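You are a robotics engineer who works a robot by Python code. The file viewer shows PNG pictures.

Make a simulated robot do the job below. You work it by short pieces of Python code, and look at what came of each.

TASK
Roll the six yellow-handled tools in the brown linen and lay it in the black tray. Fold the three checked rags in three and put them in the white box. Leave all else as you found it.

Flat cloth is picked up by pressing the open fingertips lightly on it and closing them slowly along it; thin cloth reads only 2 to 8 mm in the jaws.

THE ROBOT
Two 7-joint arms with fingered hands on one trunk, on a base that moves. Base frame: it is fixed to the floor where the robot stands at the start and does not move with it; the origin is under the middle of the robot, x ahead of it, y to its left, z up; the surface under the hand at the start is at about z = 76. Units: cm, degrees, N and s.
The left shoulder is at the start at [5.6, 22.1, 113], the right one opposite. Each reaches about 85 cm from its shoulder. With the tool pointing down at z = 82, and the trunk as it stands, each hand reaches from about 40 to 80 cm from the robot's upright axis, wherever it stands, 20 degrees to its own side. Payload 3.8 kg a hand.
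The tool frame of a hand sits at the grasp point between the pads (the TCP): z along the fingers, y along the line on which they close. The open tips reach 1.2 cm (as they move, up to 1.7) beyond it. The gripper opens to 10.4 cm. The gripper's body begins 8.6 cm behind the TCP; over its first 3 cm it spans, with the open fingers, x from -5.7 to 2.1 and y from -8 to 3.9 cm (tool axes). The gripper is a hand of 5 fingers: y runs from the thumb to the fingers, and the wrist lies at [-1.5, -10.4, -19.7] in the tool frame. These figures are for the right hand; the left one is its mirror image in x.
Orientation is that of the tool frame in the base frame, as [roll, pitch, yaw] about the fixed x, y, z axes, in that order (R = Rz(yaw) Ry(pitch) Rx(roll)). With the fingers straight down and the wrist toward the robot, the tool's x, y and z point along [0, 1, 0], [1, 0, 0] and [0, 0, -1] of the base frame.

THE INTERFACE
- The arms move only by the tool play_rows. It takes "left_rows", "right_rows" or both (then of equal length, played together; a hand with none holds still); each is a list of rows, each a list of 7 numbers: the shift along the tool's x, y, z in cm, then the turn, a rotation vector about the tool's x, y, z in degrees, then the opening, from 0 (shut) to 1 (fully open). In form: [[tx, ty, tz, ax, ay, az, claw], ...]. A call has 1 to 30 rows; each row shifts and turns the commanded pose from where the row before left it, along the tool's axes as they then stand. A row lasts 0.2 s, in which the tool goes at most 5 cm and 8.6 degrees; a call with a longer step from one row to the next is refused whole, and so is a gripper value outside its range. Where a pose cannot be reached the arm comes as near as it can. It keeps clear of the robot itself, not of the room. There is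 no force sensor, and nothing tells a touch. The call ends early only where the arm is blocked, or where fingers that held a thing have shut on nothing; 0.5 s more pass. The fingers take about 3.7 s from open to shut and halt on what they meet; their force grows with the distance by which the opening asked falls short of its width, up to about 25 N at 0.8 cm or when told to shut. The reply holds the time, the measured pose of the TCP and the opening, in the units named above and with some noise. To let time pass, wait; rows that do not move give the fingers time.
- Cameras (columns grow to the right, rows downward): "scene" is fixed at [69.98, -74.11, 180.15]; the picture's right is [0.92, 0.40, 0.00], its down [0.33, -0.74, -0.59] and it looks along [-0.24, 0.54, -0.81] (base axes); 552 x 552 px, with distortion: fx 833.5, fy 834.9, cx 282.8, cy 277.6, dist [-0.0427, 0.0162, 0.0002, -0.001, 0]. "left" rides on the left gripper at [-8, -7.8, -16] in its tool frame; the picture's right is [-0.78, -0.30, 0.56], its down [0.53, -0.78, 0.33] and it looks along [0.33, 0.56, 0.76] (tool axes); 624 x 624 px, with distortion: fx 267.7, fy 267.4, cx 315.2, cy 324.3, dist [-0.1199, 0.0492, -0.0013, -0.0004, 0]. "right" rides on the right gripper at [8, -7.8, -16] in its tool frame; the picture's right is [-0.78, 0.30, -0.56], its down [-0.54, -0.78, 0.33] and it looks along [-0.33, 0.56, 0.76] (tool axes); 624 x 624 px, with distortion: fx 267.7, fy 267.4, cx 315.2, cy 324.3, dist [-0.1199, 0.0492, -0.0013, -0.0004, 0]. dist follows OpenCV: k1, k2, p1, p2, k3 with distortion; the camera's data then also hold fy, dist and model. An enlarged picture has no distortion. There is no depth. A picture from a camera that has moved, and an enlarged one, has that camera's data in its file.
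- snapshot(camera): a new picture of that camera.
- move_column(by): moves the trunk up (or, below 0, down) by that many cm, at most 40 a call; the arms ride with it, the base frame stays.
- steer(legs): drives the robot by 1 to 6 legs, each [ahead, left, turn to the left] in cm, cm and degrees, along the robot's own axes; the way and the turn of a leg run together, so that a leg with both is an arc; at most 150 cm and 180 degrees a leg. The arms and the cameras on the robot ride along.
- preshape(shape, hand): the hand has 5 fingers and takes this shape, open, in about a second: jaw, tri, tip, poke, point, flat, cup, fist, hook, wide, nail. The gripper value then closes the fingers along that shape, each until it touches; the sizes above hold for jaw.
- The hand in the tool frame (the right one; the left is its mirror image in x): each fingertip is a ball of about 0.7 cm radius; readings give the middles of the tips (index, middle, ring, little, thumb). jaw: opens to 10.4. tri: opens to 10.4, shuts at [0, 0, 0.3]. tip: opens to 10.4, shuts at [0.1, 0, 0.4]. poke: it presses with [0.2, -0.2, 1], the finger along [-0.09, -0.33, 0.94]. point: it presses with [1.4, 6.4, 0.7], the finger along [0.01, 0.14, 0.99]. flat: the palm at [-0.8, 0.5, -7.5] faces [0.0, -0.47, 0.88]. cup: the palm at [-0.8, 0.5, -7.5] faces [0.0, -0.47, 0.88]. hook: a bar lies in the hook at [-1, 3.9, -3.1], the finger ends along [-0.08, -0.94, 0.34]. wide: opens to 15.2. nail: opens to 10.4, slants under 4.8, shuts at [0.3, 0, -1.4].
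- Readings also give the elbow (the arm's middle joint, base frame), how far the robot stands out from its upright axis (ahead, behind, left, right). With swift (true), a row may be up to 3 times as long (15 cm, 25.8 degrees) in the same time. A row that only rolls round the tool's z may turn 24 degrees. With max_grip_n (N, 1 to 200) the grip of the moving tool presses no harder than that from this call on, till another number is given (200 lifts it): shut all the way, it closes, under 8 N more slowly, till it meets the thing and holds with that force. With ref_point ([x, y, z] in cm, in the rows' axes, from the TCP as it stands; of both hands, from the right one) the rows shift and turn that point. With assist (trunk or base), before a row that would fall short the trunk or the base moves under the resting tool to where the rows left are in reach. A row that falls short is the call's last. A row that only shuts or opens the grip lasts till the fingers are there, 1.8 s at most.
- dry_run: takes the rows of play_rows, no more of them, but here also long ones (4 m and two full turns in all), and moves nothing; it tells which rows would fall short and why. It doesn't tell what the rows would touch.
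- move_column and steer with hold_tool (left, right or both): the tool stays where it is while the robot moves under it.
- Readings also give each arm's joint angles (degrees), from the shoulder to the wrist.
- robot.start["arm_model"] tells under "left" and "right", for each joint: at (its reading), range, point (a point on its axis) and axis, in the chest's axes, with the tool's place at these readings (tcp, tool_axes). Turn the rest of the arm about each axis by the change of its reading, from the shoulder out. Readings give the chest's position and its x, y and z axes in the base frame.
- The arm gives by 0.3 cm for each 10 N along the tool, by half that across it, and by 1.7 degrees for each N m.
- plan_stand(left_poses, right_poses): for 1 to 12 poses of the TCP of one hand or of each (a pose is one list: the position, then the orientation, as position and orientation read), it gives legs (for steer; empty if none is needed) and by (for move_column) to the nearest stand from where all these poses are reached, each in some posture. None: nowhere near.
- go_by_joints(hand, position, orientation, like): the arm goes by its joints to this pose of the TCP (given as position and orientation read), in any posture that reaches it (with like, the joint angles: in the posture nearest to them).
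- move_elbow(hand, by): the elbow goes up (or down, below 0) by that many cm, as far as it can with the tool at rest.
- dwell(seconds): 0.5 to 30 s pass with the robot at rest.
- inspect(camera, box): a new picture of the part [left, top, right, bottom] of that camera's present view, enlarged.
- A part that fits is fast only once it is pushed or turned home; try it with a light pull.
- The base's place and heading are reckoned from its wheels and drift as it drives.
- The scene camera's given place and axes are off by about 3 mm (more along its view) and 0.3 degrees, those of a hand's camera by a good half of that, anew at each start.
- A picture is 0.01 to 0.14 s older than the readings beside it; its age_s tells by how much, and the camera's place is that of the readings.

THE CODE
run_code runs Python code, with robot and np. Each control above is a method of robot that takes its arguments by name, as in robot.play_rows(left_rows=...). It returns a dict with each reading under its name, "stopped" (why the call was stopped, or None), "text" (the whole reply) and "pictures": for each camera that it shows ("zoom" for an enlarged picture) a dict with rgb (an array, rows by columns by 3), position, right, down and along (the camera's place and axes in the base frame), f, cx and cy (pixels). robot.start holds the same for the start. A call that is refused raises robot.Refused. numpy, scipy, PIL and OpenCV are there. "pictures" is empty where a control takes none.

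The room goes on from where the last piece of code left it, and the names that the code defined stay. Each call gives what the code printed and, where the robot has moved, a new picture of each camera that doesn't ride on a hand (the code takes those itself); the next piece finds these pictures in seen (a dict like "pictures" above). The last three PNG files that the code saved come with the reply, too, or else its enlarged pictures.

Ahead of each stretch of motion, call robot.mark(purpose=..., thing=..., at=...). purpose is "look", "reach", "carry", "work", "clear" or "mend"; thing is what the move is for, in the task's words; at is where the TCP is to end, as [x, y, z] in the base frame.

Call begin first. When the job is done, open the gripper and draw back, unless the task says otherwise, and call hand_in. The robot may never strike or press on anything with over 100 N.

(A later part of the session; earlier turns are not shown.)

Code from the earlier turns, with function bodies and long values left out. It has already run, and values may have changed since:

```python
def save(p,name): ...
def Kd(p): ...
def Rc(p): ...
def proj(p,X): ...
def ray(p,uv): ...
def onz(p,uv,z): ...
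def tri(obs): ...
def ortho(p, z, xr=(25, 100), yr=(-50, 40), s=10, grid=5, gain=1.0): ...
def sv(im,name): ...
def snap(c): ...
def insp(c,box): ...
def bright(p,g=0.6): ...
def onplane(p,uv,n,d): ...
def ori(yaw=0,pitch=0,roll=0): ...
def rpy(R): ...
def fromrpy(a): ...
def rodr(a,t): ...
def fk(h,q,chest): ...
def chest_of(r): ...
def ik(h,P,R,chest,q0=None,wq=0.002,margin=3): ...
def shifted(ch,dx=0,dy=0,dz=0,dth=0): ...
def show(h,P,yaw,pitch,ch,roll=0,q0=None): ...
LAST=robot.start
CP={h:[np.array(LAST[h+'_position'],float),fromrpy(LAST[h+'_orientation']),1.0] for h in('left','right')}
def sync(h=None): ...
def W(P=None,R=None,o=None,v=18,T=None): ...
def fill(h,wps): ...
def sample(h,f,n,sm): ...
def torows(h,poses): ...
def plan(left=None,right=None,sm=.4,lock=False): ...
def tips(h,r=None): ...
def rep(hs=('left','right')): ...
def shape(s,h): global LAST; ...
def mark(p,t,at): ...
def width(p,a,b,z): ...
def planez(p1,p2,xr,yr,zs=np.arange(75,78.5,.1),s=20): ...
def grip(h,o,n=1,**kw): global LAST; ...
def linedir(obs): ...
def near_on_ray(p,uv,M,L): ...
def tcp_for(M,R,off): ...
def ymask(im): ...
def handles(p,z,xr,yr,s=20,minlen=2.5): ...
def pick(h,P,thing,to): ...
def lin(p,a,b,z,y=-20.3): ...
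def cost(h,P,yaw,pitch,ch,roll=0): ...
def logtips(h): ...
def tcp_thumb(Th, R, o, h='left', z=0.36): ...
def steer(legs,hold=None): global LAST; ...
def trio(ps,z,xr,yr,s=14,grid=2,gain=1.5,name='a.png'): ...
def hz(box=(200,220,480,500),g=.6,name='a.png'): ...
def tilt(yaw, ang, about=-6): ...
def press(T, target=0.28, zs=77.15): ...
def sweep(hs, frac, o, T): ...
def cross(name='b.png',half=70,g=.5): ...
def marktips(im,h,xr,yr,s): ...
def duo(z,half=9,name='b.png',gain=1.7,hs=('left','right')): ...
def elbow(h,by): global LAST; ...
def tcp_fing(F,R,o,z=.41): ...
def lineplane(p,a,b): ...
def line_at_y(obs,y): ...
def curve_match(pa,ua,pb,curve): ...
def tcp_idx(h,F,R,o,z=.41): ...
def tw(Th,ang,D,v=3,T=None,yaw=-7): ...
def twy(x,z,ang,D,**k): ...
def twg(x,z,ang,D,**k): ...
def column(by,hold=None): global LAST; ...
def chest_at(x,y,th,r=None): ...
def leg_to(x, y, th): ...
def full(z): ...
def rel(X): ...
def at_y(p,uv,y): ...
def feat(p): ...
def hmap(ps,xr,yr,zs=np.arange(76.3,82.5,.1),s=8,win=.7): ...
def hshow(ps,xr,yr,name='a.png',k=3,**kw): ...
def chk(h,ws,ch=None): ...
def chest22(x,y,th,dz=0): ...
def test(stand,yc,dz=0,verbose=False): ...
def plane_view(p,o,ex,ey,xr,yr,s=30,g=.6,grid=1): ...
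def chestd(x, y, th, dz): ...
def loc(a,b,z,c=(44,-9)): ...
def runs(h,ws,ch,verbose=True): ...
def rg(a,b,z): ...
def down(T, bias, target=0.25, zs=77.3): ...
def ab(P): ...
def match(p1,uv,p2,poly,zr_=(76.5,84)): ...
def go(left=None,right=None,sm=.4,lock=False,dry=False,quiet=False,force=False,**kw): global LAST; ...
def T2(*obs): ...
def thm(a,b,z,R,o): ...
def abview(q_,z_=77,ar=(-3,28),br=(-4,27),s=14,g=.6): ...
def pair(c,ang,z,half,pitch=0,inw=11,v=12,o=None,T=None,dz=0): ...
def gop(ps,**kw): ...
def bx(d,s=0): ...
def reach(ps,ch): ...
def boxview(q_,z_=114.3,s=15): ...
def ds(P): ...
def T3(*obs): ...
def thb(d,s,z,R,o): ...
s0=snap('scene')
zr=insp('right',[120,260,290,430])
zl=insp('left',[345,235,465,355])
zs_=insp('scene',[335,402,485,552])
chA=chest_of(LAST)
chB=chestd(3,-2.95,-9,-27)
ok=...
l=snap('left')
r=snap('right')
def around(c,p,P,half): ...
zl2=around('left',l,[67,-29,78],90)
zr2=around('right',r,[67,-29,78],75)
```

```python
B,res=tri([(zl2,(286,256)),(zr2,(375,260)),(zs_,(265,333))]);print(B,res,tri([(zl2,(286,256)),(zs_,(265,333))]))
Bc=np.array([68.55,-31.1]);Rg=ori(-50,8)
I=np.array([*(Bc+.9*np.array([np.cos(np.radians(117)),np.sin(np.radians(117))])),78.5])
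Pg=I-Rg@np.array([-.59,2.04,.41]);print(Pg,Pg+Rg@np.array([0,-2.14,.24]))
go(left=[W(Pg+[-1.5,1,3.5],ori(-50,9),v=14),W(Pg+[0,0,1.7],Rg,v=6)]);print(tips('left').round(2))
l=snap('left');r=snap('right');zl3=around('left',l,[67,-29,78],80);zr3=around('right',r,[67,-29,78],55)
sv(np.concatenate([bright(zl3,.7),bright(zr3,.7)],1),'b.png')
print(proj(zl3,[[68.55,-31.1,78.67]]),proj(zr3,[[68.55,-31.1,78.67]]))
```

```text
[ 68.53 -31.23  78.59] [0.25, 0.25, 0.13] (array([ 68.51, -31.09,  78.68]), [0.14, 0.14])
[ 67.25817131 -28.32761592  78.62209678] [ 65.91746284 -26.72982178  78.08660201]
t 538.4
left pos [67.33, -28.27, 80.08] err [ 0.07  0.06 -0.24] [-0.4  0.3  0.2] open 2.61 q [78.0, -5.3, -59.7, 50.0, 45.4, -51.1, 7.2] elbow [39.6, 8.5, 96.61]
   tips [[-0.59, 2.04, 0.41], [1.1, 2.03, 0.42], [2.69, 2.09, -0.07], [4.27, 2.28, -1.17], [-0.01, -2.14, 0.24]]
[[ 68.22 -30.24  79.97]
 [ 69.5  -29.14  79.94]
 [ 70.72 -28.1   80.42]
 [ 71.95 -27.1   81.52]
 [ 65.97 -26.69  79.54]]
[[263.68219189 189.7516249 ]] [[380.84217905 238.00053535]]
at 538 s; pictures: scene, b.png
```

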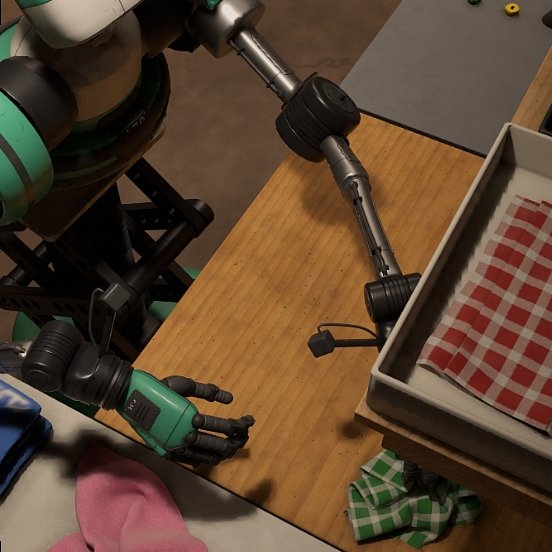

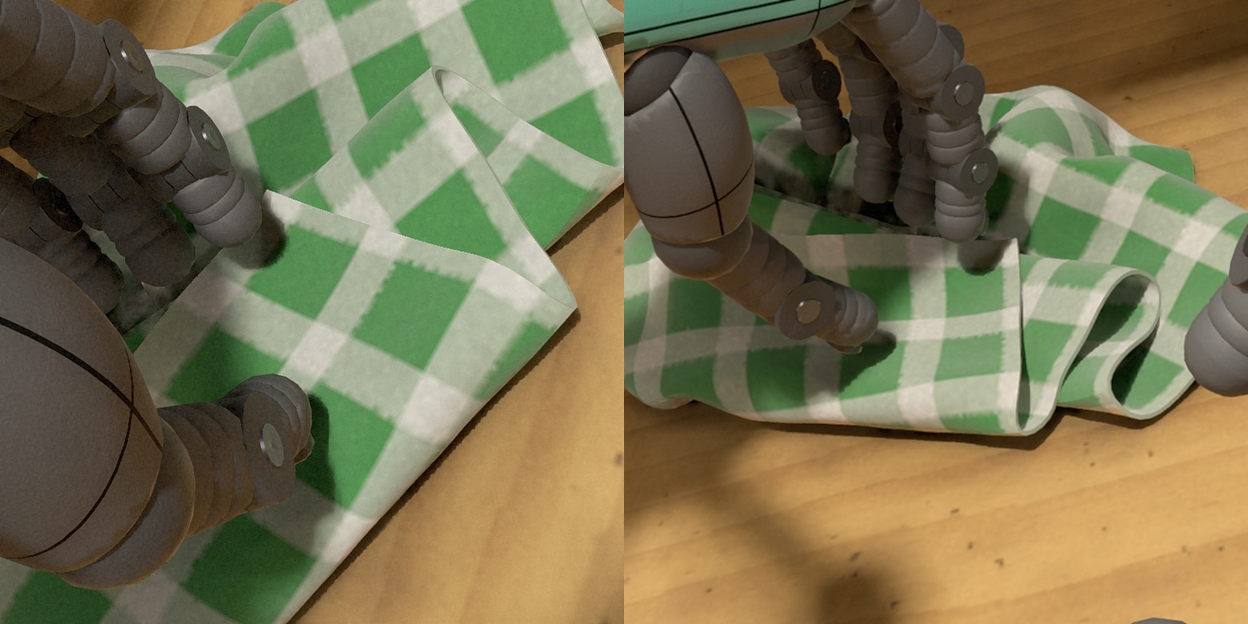

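```python
go(left=[W(Pg+[0,0,-.1],v=3)],sm=0);print(tips('left').round(2))
def two(P,hl=80,hr=55,name='b.png'):
    global l,r,zl3,zr3
    l=snap('left');r=snap('right');zl3=around('left',l,P,hl);zr3=around('right',r,P,hr)
    sv(np.concatenate([bright(zl3,.65),bright(zr3,.65)],1),name)
two([67,-29,78])
```

```text
t 539.6
left pos [67.3, -28.31, 78.23] err [ 0.04  0.02 -0.29] [-0.4  0.3  0.2] open 2.61 q [79.2, -4.7, -65.8, 47.9, 49.7, -47.0, 8.6] elbow [39.69, 8.7, 97.0]
   tips [[-0.59, 2.04, 0.41], [1.1, 2.03, 0.42], [2.69, 2.09, -0.07], [4.27, 2.28, -1.17], [-0.01, -2.14, 0.24]]
[[ 68.19 -30.28  78.12]
 [ 69.47 -29.18  78.09]
 [ 70.69 -28.14  78.57]
 [ 71.92 -27.14  79.67]
 [ 65.94 -26.73  77.69]]
at 540 s; pictures: scene, b.png
```

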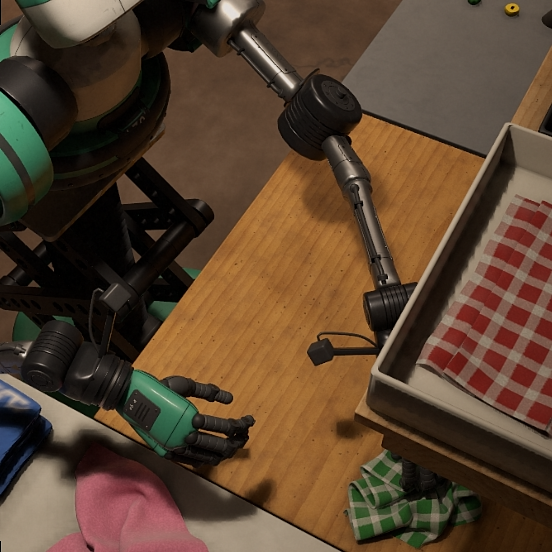

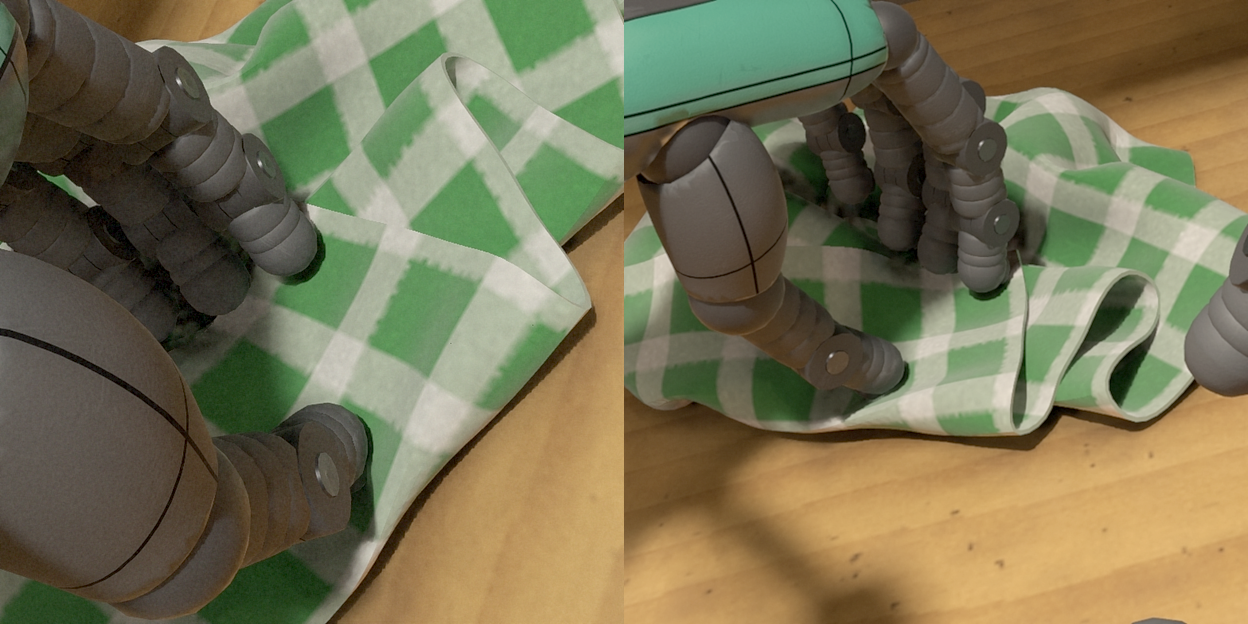

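```python
y_=CP['left'][1][:,1];P0=CP['left'][0].copy()
go(left=[W(P0+[0,0,-.22],T=.3),W(P0+[0,0,-.25]-y_*.5*(.25-.1)*5.2,o=.1,T=1.2)],sm=0);print(tips('left').round(2))
two([67,-29,78])
```

```text
t 543.0
left pos [67.12, -27.98, 77.93] err [ 0.11  0.05 -0.29] [-0.4  0.3  0.1] open 1.02 q [83.7, -1.8, -76.5, 50.0, 57.3, -43.5, 13.4] elbow [40.69, 9.82, 98.4]
   tips [[-0.4, 0.79, 0.26], [1.13, 1.18, 0.29], [2.71, 0.8, 0.05], [4.37, 0.98, -1.18], [-0.04, -0.41, -0.05]]
[[ 67.34 -28.86  77.79]
 [ 68.76 -28.18  77.8 ]
 [ 69.71 -26.85  77.97]
 [ 70.99 -25.77  79.2 ]
 [ 66.82 -27.69  77.92]]
at 544 s; pictures: scene, b.png
```

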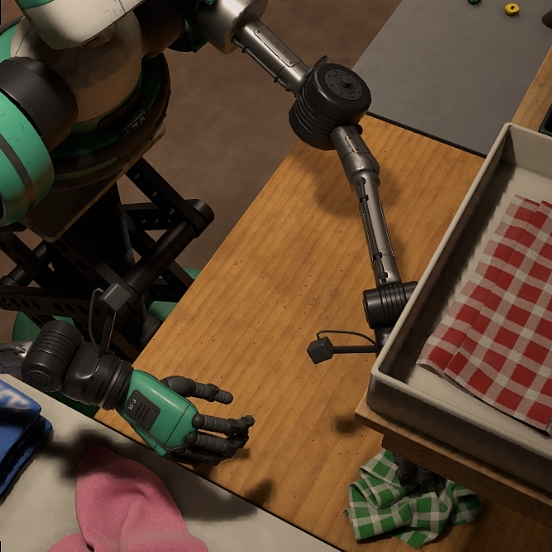

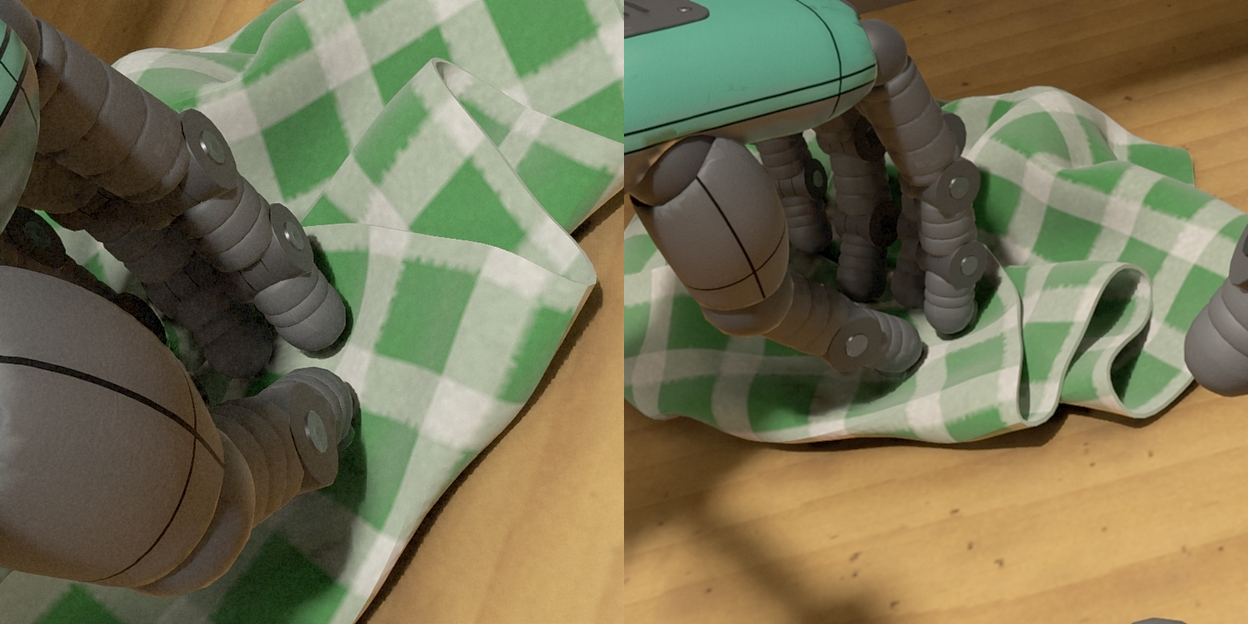

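```python
zs2=insp('scene',[360,425,452,517]);sv(bright(zs2,.55),'a.png');print(LAST['left_opening']);
for nm,P in [('B',[68.55,-31.1,78.67]),('idx',tips('left')[0]),('mid',tips('left')[1]),('th',tips('left')[4])]: print(nm,proj(zs2,[P]).round(0),proj(zl3,[P]).round(0),proj(zr3,[P]).round(0))
zr4=around('right',r,[68,-30,78.5],26);zl4=around('left',l,[68,-30,78.5],52);sv(np.concatenate([bright(zl4,.55),bright(zr4,.55)],1),'b.png')
```

```text
1.02
B [[291. 405.]] [[270. 188.]] [[381. 238.]]
idx [[266. 308.]] [[303. 315.]] [[319. 311.]]
mid [[338. 305.]] [[238. 336.]] [[292. 287.]]
th [[261. 250.]] [[299. 376.]] [[279. 332.]]
at 544 s; pictures: a.png, b.png
```

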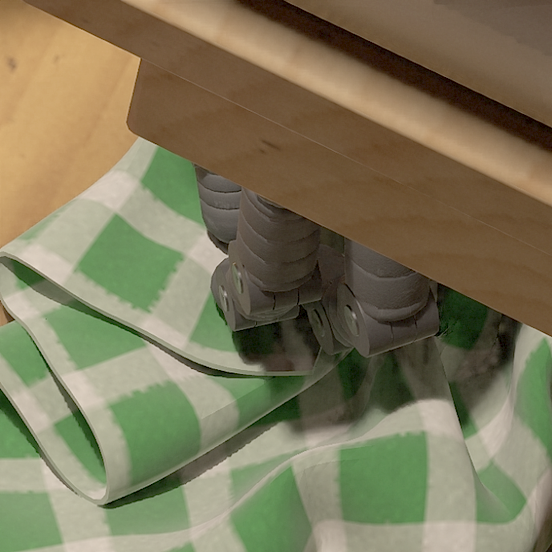

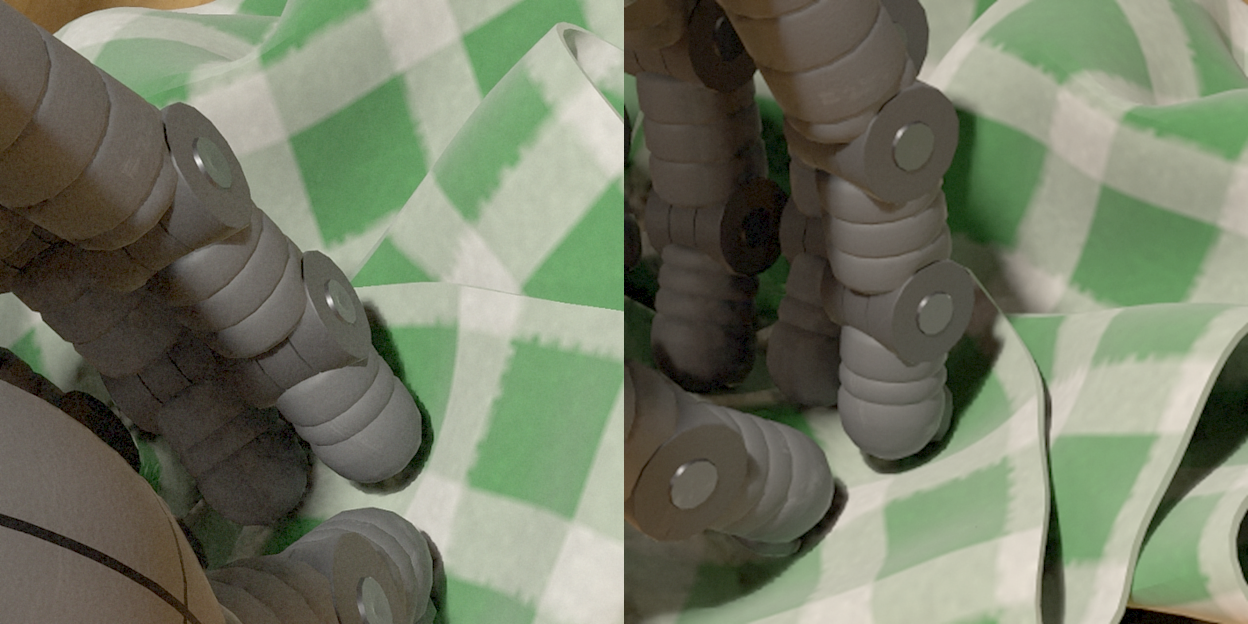

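```python
mark('mend','green rag',[67.2,-28.2,77.6])
Rg=ori(-52,2.5);I=np.array([*(Bc+1.0*np.array([np.cos(np.radians(120)),np.sin(np.radians(120))])),78.5]);Pg=I-Rg@np.array([-.6,2.2,.41])
P0=CP['left'][0].copy()
go(left=[W(P0+[0,0,1.5],o=.14,v=5),W([*Pg[:2],80.3],Rg,.28,T=.7)],sm=.2);print(tips('left').round(2))
two([67,-29,78])
```

```text
t 545.3
left pos [67.25, -28.09, 80.0] err [ 0.09  0.03 -0.3 ] [-0.   0.4  0.2] open 2.85 q [91.5, -6.9, -83.0, 40.1, 73.1, -47.3, 5.3] elbow [40.81, 7.21, 101.99]
   tips [[-0.59, 2.24, 0.37], [1.17, 2.14, 0.4], [2.72, 2.29, 0.04], [4.23, 2.36, -1.19], [0.05, -2.23, 0.33]]
[[ 68.18 -30.23  79.72]
 [ 69.5  -29.06  79.68]
 [ 70.8  -28.21  80.04]
 [ 72.01 -27.29  81.26]
 [ 65.92 -26.32  79.58]]
at 545 s; pictures: scene, b.png
```

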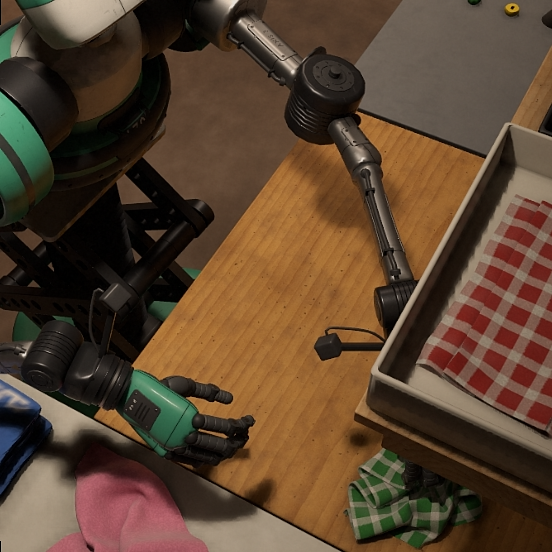

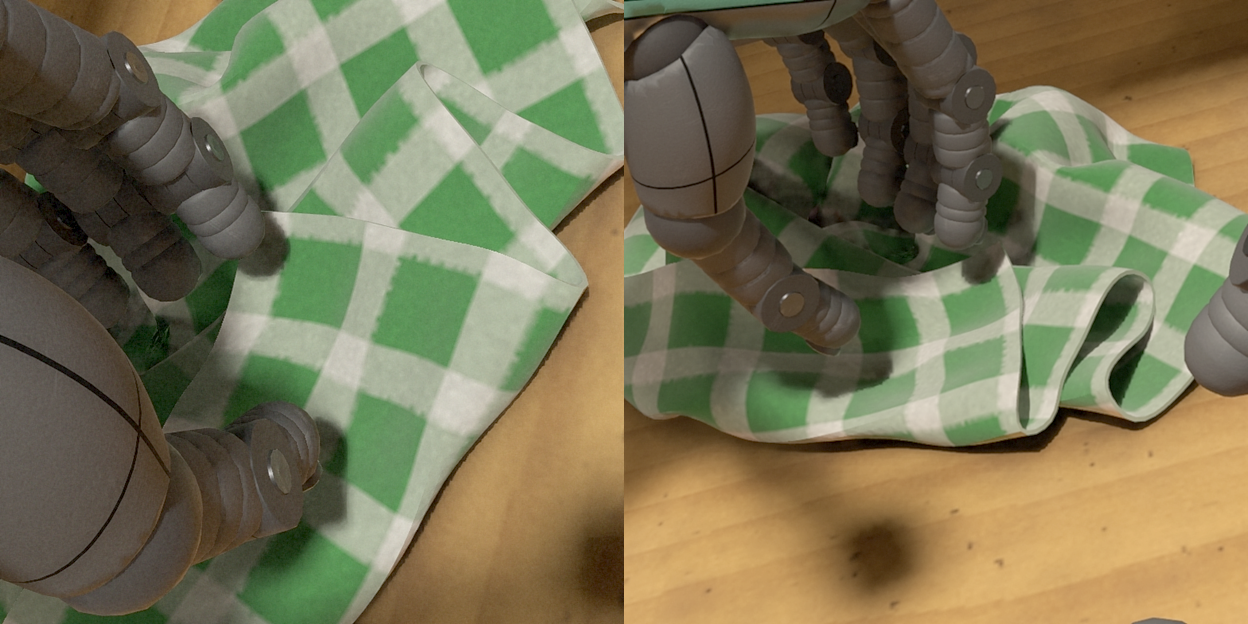

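```python
zs2=insp('scene',[360,425,452,517]);sv(bright(zs2,.55),'a.png')
hemL=[(238,262),(228,300),(212,350),(185,395),(165,425)]
for uv in [(340,265),(300,273),(270,270),(240,268)]:
    print(uv,match(zr3,uv,zl3,hemL,(77,80)))
print(match(zr3,(381,250),zl3,[(230,208),(300,215)],(77,80)))
```

```text
(340, 265) (array([ 69.26402439, -29.62594601,  77.62      ]), np.float64(0.3))
(300, 273) (array([ 69.01086632, -28.51215873,  77.98      ]), np.float64(0.2))
(270, 270) (array([ 68.34160142, -27.90305023,  78.92      ]), np.float64(0.2))
(240, 268) (array([ 67.94611618, -27.26032762,  79.6       ]), np.float64(0.1))
(array([ 69.22655491, -30.9052777 ,  77.72      ]), np.float64(0.5))
at 545 s; pictures: a.png
```

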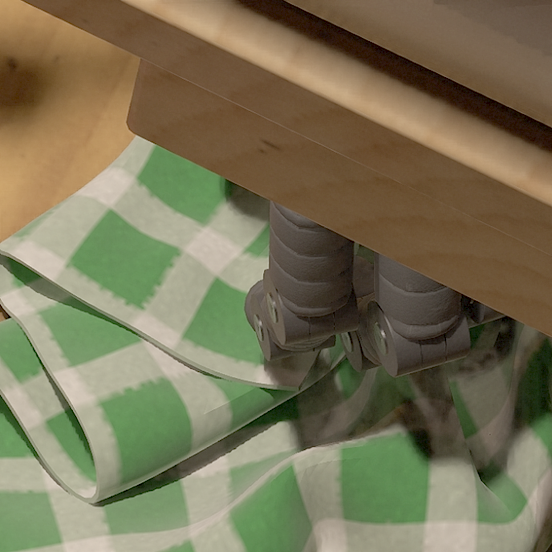

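```python
print(tri([(zs2,(299,388)),(zr3,(381,250))]))
a=plane_view(zl3,[0,0,77.9],[0,-1,0],[1,0,0],(22,36),(60,72),s=40,g=.6);b=plane_view(zs2,[0,0,77.9],[0,-1,0],[1,0,0],(22,36),(60,72),s=40,g=.6)
sv(np.concatenate([a,b],1),'a.png')
```

```text
(array([ 68.55, -30.78,  78.36]), [0.22, 0.22])
at 545 s; pictures: a.png
```

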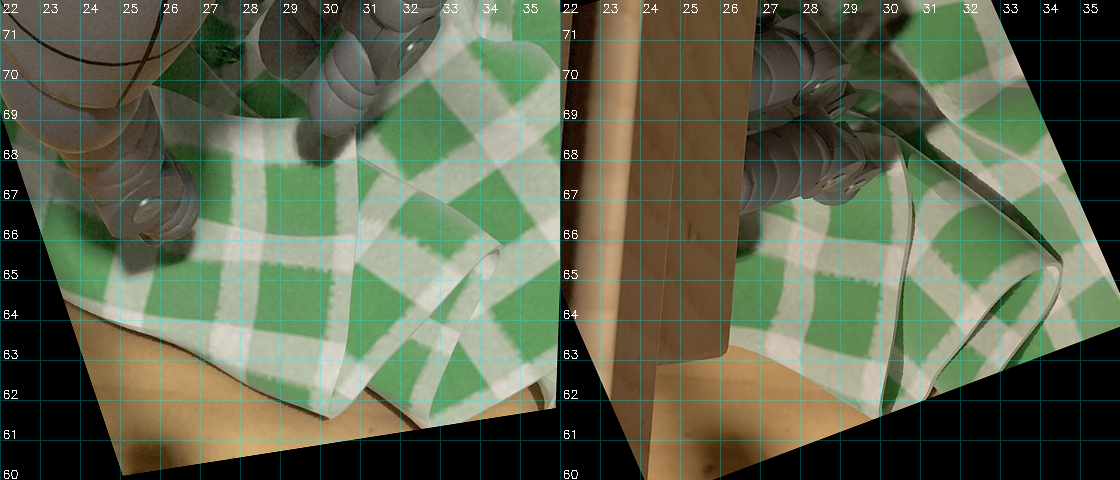

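```python
Rg=ori(-41,2);Pg=np.array([67.5,-29.95,78])-Rg@np.array([-.6,2.24,.37]);print(Pg)
down({'left':(Pg,Rg,.28)},{'left':-.3},target=.25,zs=77.45)
print(tips('left').round(2));two([67,-29,78])
```

```text
[ 66.19437037 -28.02002568  78.29159973]
{'left': np.float64(0.15)}
left pos [66.27, -28.0, 77.6] err [ 0.08  0.02 -0.15] [-0.4  0.   0. ] open 2.88 q [90.4, -5.6, -88.1, 46.5, 61.3, -47.5, 28.2] elbow [40.79, 7.79, 101.21]
   tips [[-0.66, 2.18, 0.4], [1.17, 2.14, 0.4], [2.72, 2.29, 0.04], [4.23, 2.36, -1.19], [0.05, -2.23, 0.33]]
[[ 67.49 -29.94  77.29]
 [ 68.66 -28.53  77.28]
 [ 69.78 -27.45  77.63]
 [ 70.79 -26.32  78.86]
 [ 64.63 -26.51  77.18]]
at 547 s; pictures: scene, b.png
```

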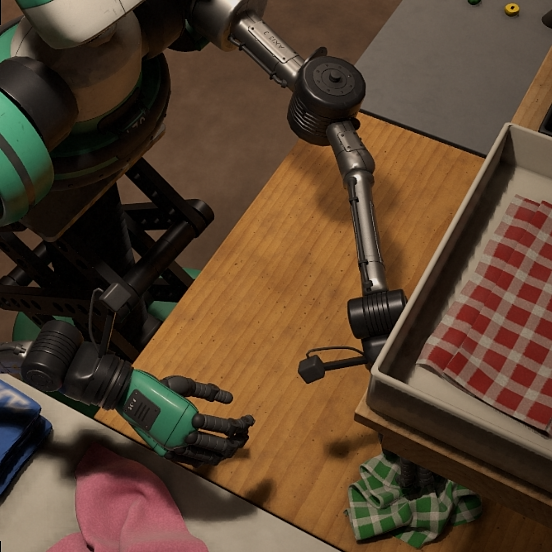

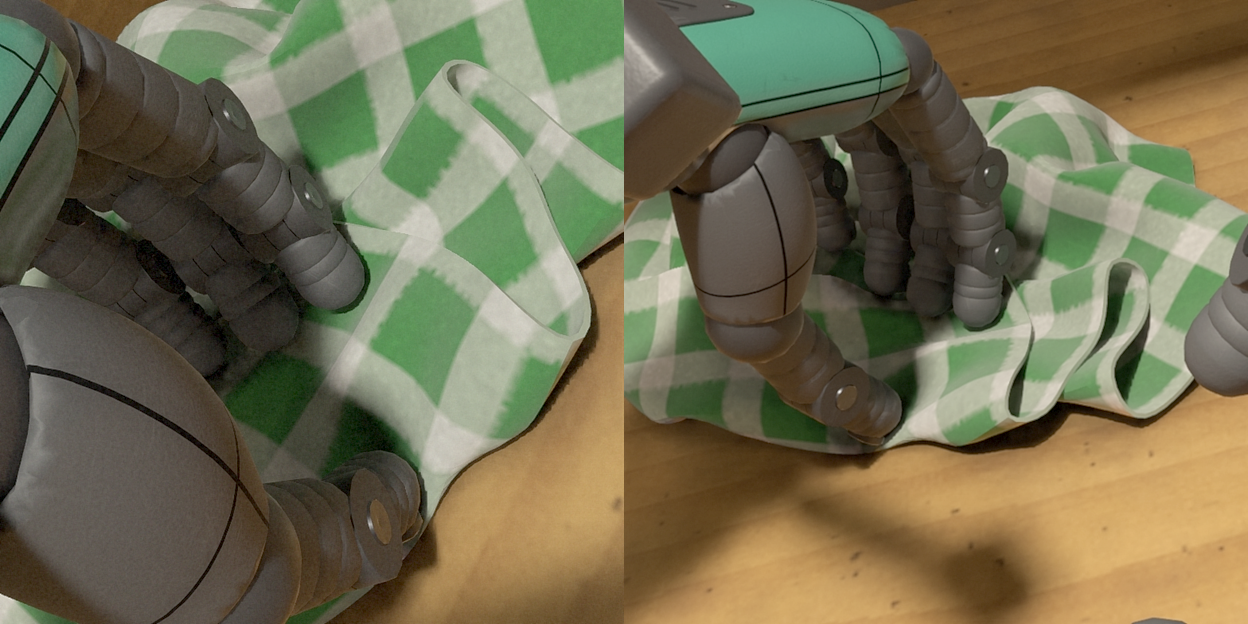

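```python
y_=CP['left'][1][:,1]*[1,1,0];P0=CP['left'][0].copy()
go(left=[W(P0+[0,0,-.12],T=.2),W(P0+[0,0,-.16]-y_*.4*(.28-.12)*5.2,o=.12,T=1.0),W(P0+[0,0,-.12]-y_*.4*.28*5.2,o=0,T=.8)],sm=0);print(tips('left').round(2))
two([67,-29,78])
```

```text
t 550.3
left pos [65.78, -27.72, 77.62] err [ 0.02 -0.08 -0.01] [-0.6 -0.  -0.1] open 0.63 q [90.3, -3.9, -88.3, 49.7, 60.2, -47.8, 30.2] elbow [41.09, 8.61, 101.11]
   tips [[-0.78, 1.2, 0.45], [1.02, 1.01, 0.26], [2.67, 0.63, -0.03], [4.36, 0.66, -1.1], [-0.21, -0.3, -0.02]]
[[ 66.18 -29.11  77.23]
 [ 67.22 -27.62  77.4 ]
 [ 68.01 -26.12  77.66]
 [ 69.11 -24.83  78.72]
 [ 65.42 -27.68  77.63]]
at 550 s; pictures: scene, b.png
```

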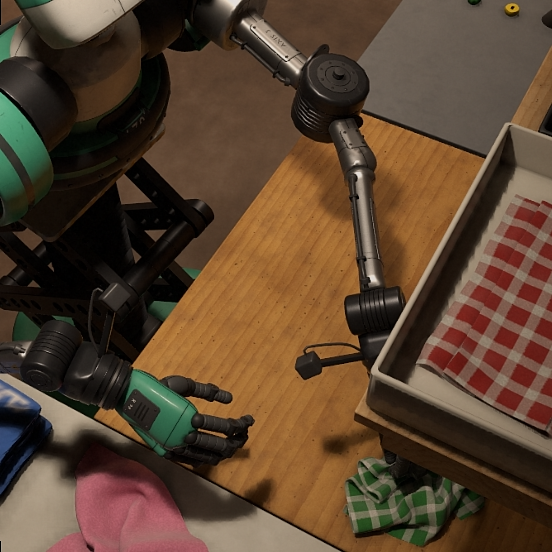

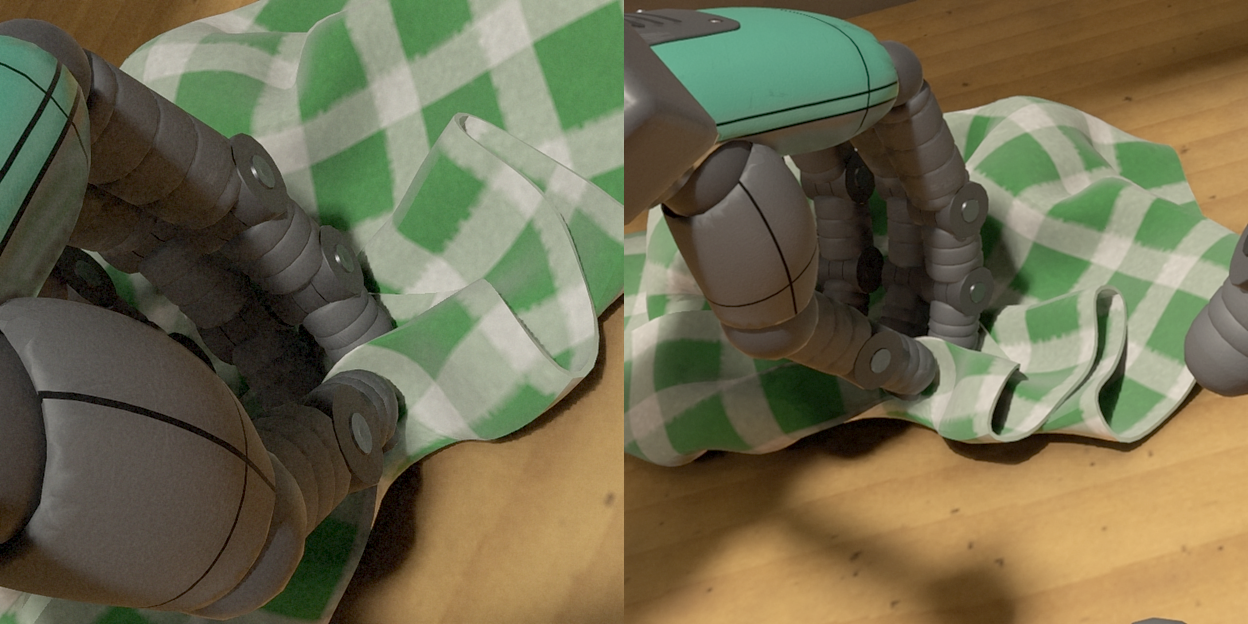

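```python
mark('work','green rag',[52,-25,108])
P0=CP['left'][0].copy()
go(left=[W(P0+[-.3,.1,2],v=5),W([63,-26.5,85.5],ori(-44,10),v=10)]);two([64,-28,81],120,85)
```

```text
t 552.2
left pos [63.05, -26.49, 85.26] err [ 0.05  0.01 -0.24] [-0.3  0.3  0. ] open 0.48 q [95.5, 9.3, -87.6, 75.3, 53.4, -50.4, 42.0] elbow [42.98, 15.11, 103.82]
   tips [[-0.11, 1.11, 0.39], [1.15, 0.94, 0.25], [2.72, 0.44, 0.04], [4.27, 0.64, -1.2], [0.0, -0.26, -0.04]]
at 552 s; pictures: scene, b.png
```

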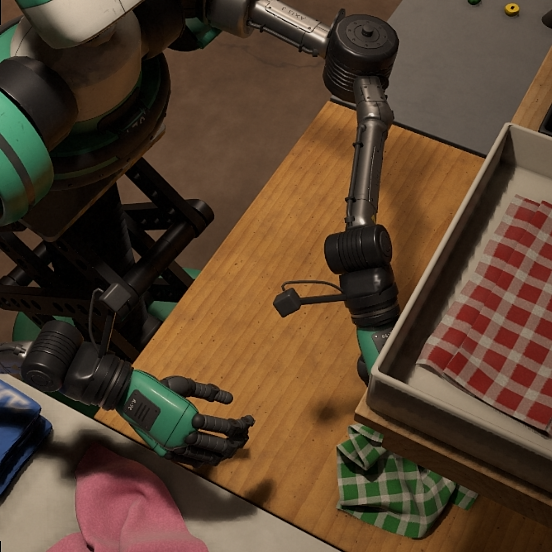

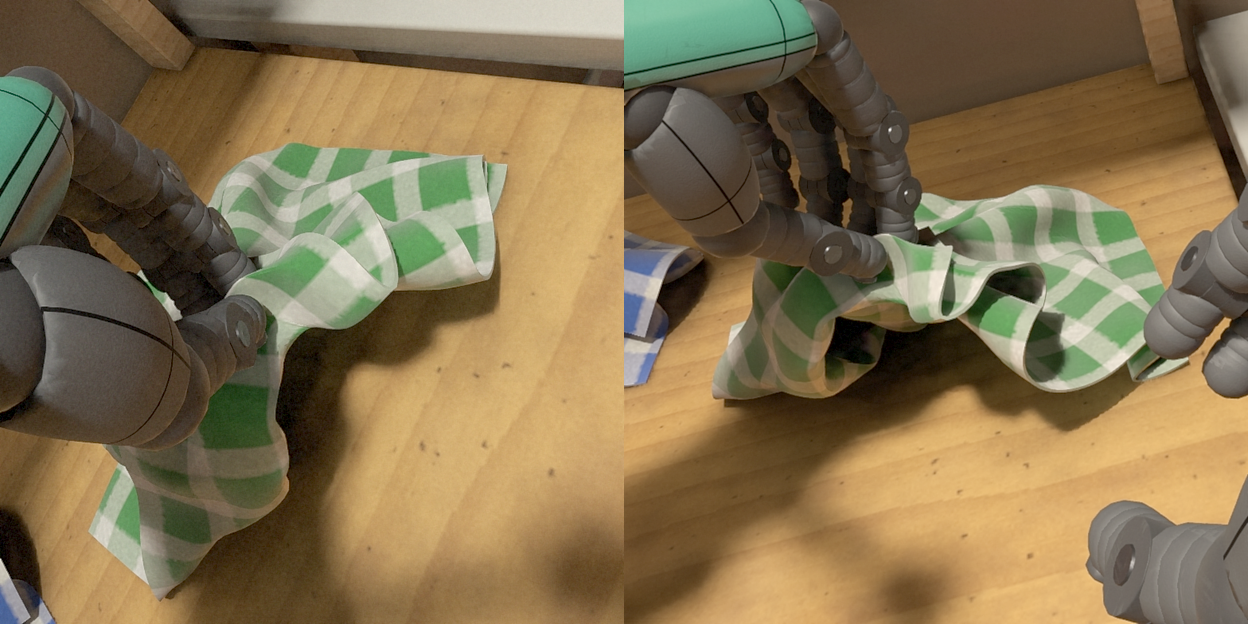

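```python
ok=go(left=[W([56,-20.5,87],ori(-46,22),v=14)])
if ok: column(15)
l=snap('left');r=snap('right');sv(np.concatenate([bright(l),bright(r)],1),'a.png')
```

```text
t 554.1
left pos [56.1, -20.47, 86.73] err [ 0.1   0.03 -0.27] [-0.1  0.3  0.2] open 0.48 q [90.5, 29.8, -87.7, 109.7, 29.9, -51.1, 61.3] elbow [41.78, 25.6, 101.81]
   tips [[-0.11, 1.11, 0.39], [1.15, 0.94, 0.25], [2.72, 0.44, 0.04], [4.27, 0.64, -1.2], [0.0, -0.26, -0.04]]
None [-31.1, 14.6] [1.9, -2.51, 123.98] [[0.9857, -0.1579, -0.058], [0.1582, 0.9874, 0.0001], [0.0572, -0.0093, 0.9983]] [60.0, 37.0, 37.0, 47.0]
left pos [56.11, -20.44, 101.53] err [0. 0. 0.] [0. 0. 0.] open 0.48 q [56.0, 20.0, -60.0, 98.5, 28.0, -55.1, 32.1] elbow [33.58, 22.5, 107.78]
   tips [[-0.11, 1.11, 0.39], [1.15, 0.94, 0.25], [2.72, 0.44, 0.04], [4.27, 0.64, -1.2], [0.0, -0.26, -0.04]]
right pos [47.14, -35.02, 104.61] err [0. 0. 0.] [0. 0. 0.] open 3.09 q [-7.6, 36.3, 13.9, 130.0, 44.8, -52.0, 54.6] elbow [-2.11, -42.3, 100.5]
   tips [[0.6, 2.25, 0.42], [-1.09, 2.35, 0.42], [-2.76, 2.46, -0.01], [-4.28, 2.59, -1.15], [-0.04, -2.41, 0.34]]
at 558 s; pictures: scene, a.png
```

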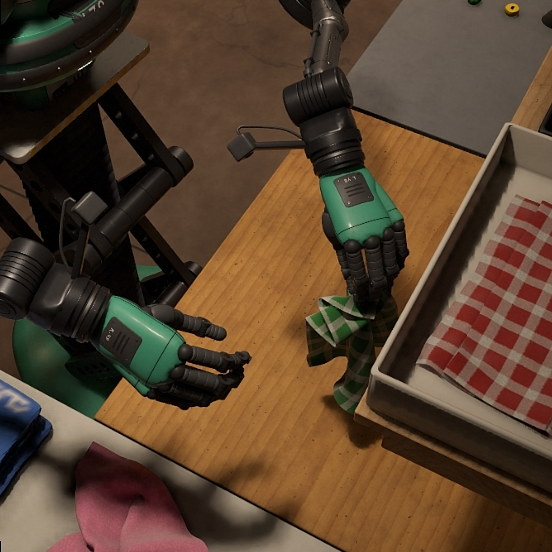

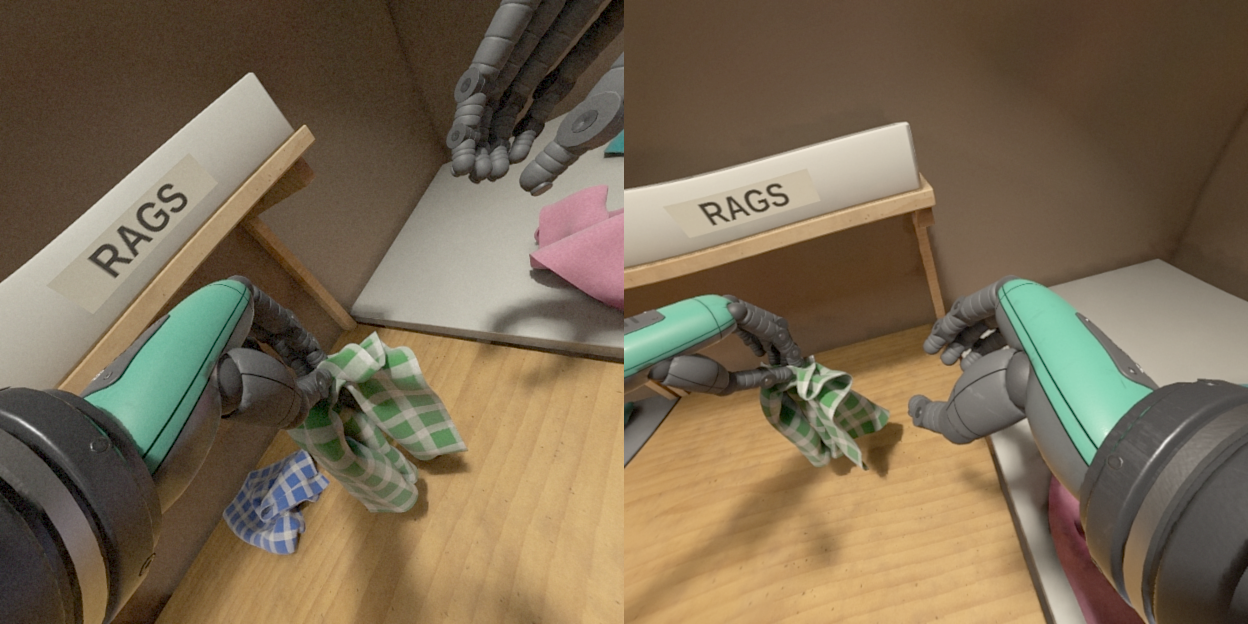

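```python
def three(P,hl=110,hr=85,hs=75,g=.6):
    global l,r,s0,zl,zr,zs_
    l=snap('left');r=snap('right');s0=snap('scene')
    zl=around('left',l,P,hl);zr=around('right',r,P,hr);zs_=around('scene',s0,P,hs)
    sv(bright(zl,g),'a.png');sv(bright(zr,g),'b.png');sv(bright(zs_,g),'c.png')
three([56,-22,90])
```

```text
at 559 s; pictures: a.png, b.png, c.png
```

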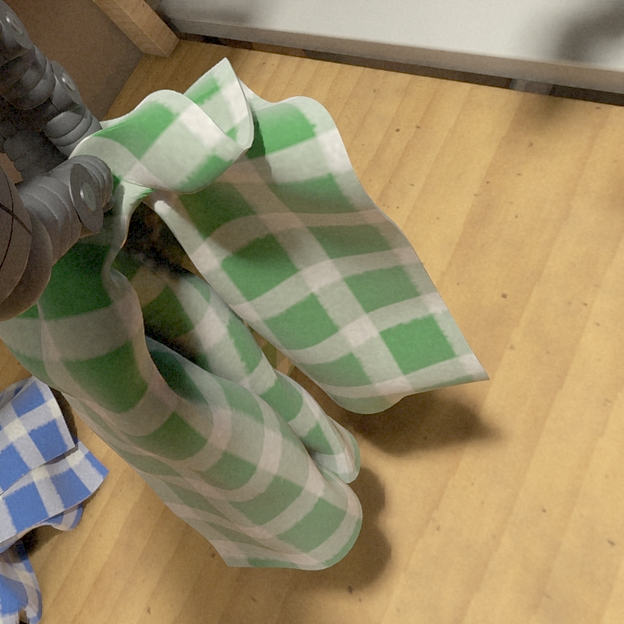

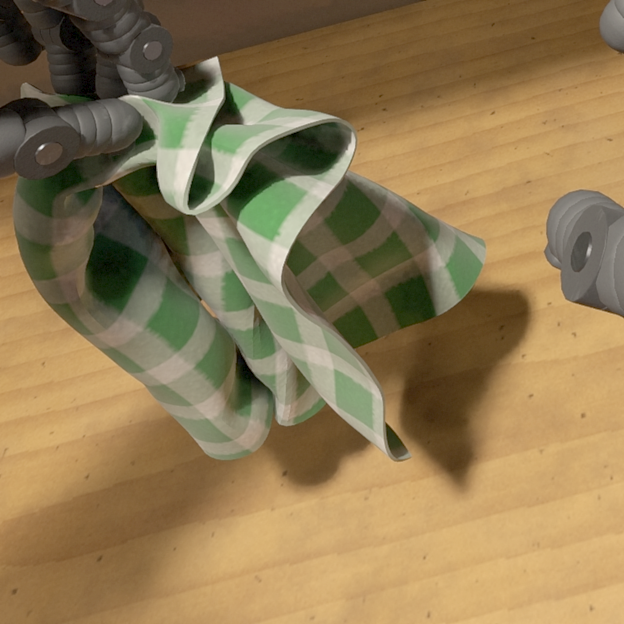

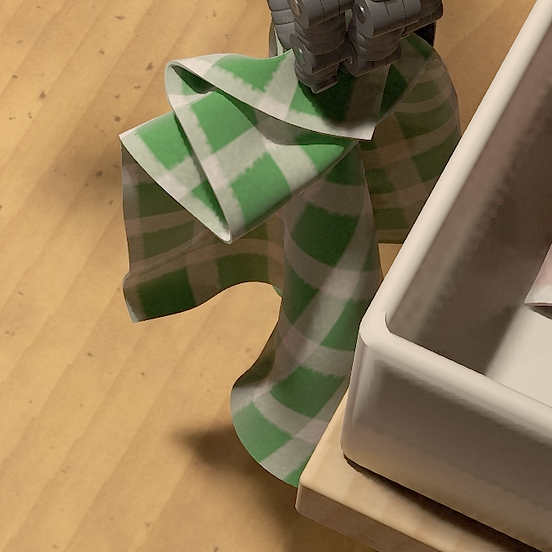

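```python
C,res=tri([(zl,(489,379)),(zr,(410,457)),(zs_,(135,321))]);print(C,res,tri([(zl,(489,379)),(zr,(410,457))]))
hemR=[(410,457),(390,455),(385,420),(378,380),(340,335),(290,290),(284,265),(310,215),(345,175),(354,140)]
for uv in [(470,345),(450,310),(425,268),(408,240),(375,205),(350,165)]: print(uv,[np.round(x,1) for x in match(zl,uv,zr,hemR,(80,102))])
hemS=[(135,321),(180,314),(215,296),(250,282),(275,285),(282,300)]
for uv in [(460,384),(430,389),(400,398),(370,413),(340,405)]: print(uv,[np.round(x,1) for x in match(zl,uv,zs_,hemS,(78,102))])
print('B',tri([(zr,(218,57)),(zs_,(372,138))]))
```

```text
[ 51.45 -22.97  85.07] [0.19, 0.27, 0.13] (array([ 51.74, -22.97,  84.49]), [0.16, 0.16])
(470, 345) [array([ 51.4, -23.1,  87.3]), np.float64(0.1)]
(450, 310) [array([ 51.6, -23.6,  88.9]), np.float64(0.2)]
(425, 268) [array([ 51.8, -24. ,  91.1]), np.float64(0.2)]
(408, 240) [array([ 51.7, -24.1,  92.9]), np.float64(0.5)]
(375, 205) [array([ 51.7, -24. ,  95.3]), np.float64(0.1)]
(350, 165) [array([ 51.5, -24.1,  97.5]), np.float64(0.1)]
(460, 384) [array([ 52.2, -22.3,  85. ]), np.float64(0.6)]
(430, 389) [array([ 53. , -21.7,  85.2]), np.float64(0.2)]
(400, 398) [array([ 53.7, -20.9,  85.5]), np.float64(0.1)]
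(370, 413) [array([ 54.6, -20. ,  85.4]), np.float64(0.1)]
(340, 405) [array([ 55.6, -19.7,  85.7]), np.float64(5.0)]
B (array([ 58.64, -22.6 , 100.75]), [0.17, 0.17])
at 559 s; pictures: none, as the robot has not moved
```

```python
Rh=ori(-45,0,72);G=np.array([51.5+1.35*.707,-23.1+1.35*.707,87.0])
mark('reach','green rag',G)
go(right=[W(G-Rh[:,2]*8+[0,-1,4],ori(-43,2,68),.35,v=18),W(G-Rh[:,2]*3.5,Rh,.35,v=8)]);print(tips('right').round(2))
two([52,-23,87],70,90)
```

```text
t 561.8
right pos [50.0, -24.47, 88.23] err [-0.1   0.03  0.15] [-0.4  0.1 -0.1] open 3.39 q [-13.2, 10.8, -4.5, 108.4, 36.1, -17.3, 50.6] elbow [-3.81, -29.29, 95.41]
   tips [[0.65, 2.51, 0.4], [-1.12, 2.54, 0.37], [-2.86, 2.54, 0.05], [-4.24, 2.78, -1.26], [0.06, -2.61, 0.33]]
[[ 52.18 -25.83  88.73]
 [ 51.8  -26.27  87.06]
 [ 51.2  -26.88  85.51]
 [ 50.18 -28.23  84.61]
 [ 48.39 -22.39  88.17]]
at 562 s; pictures: scene, b.png
```

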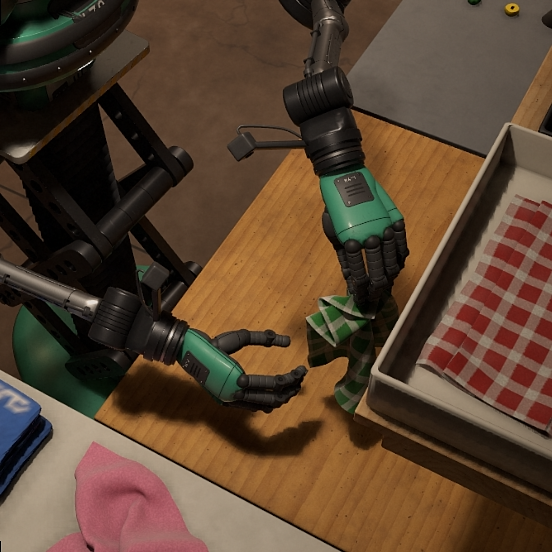

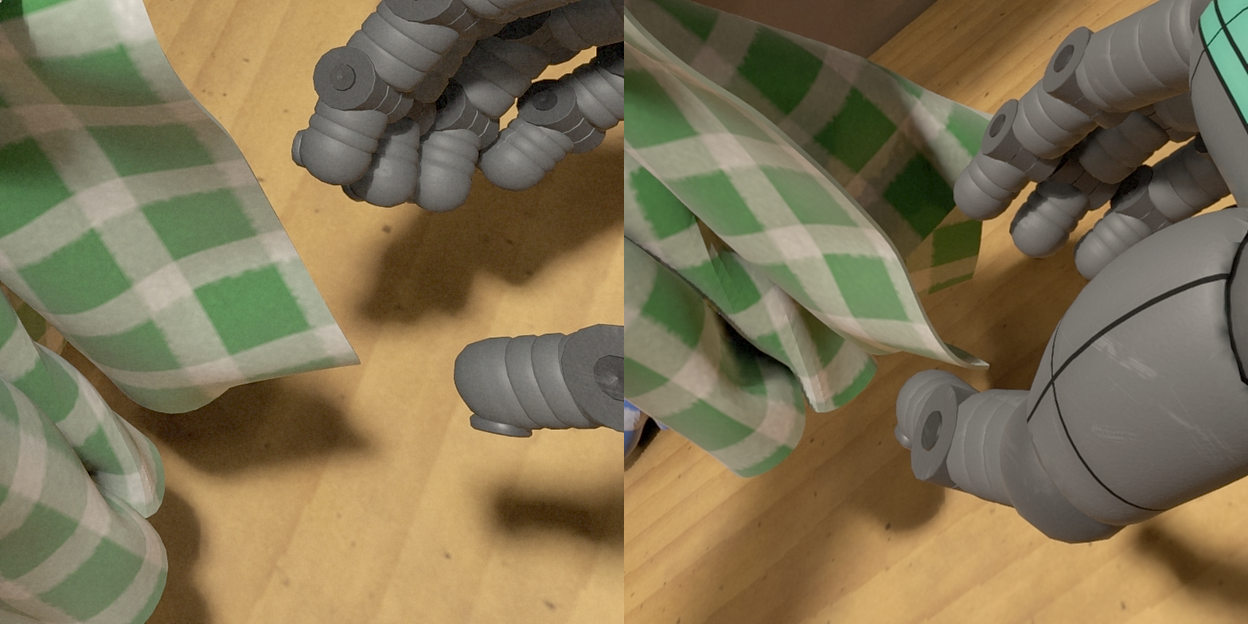

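```python
C2,res=tri([(zl3,(360,364)),(zr3,(365,366))]);print(C2,res)
G=np.array([C2[0]+1.3*.707,C2[1]-.1+1.3*.707,C2[2]+1.75]);print(G)
go(right=[W(G,Rh,.3,v=6),W(o=0,T=1.0)],sm=.2);print(tips('right').round(2))
two([52,-23,87],70,90)
```

```text
[ 51.53 -22.68  84.79] [0.05, 0.05]
[ 52.4491 -21.8609  86.54  ]
t 565.7
right pos [52.42, -21.88, 86.71] err [-0.03 -0.02  0.17] [-0.4  0.1 -0.1] open 0.51 q [-8.8, 6.1, -6.8, 102.2, 32.9, -15.8, 49.1] elbow [-1.31, -27.11, 94.71]
   tips [[0.88, 0.62, 0.33], [-1.1, 1.02, 0.36], [-2.83, 0.53, 0.02], [-4.19, 0.63, -1.17], [-0.12, 0.1, -0.11]]
[[ 53.27 -21.9   87.44]
 [ 53.14 -22.61  85.56]
 [ 52.19 -22.88  84.02]
 [ 51.16 -24.05  83.1 ]
 [ 52.39 -22.05  86.63]]
at 566 s; pictures: scene, b.png
```

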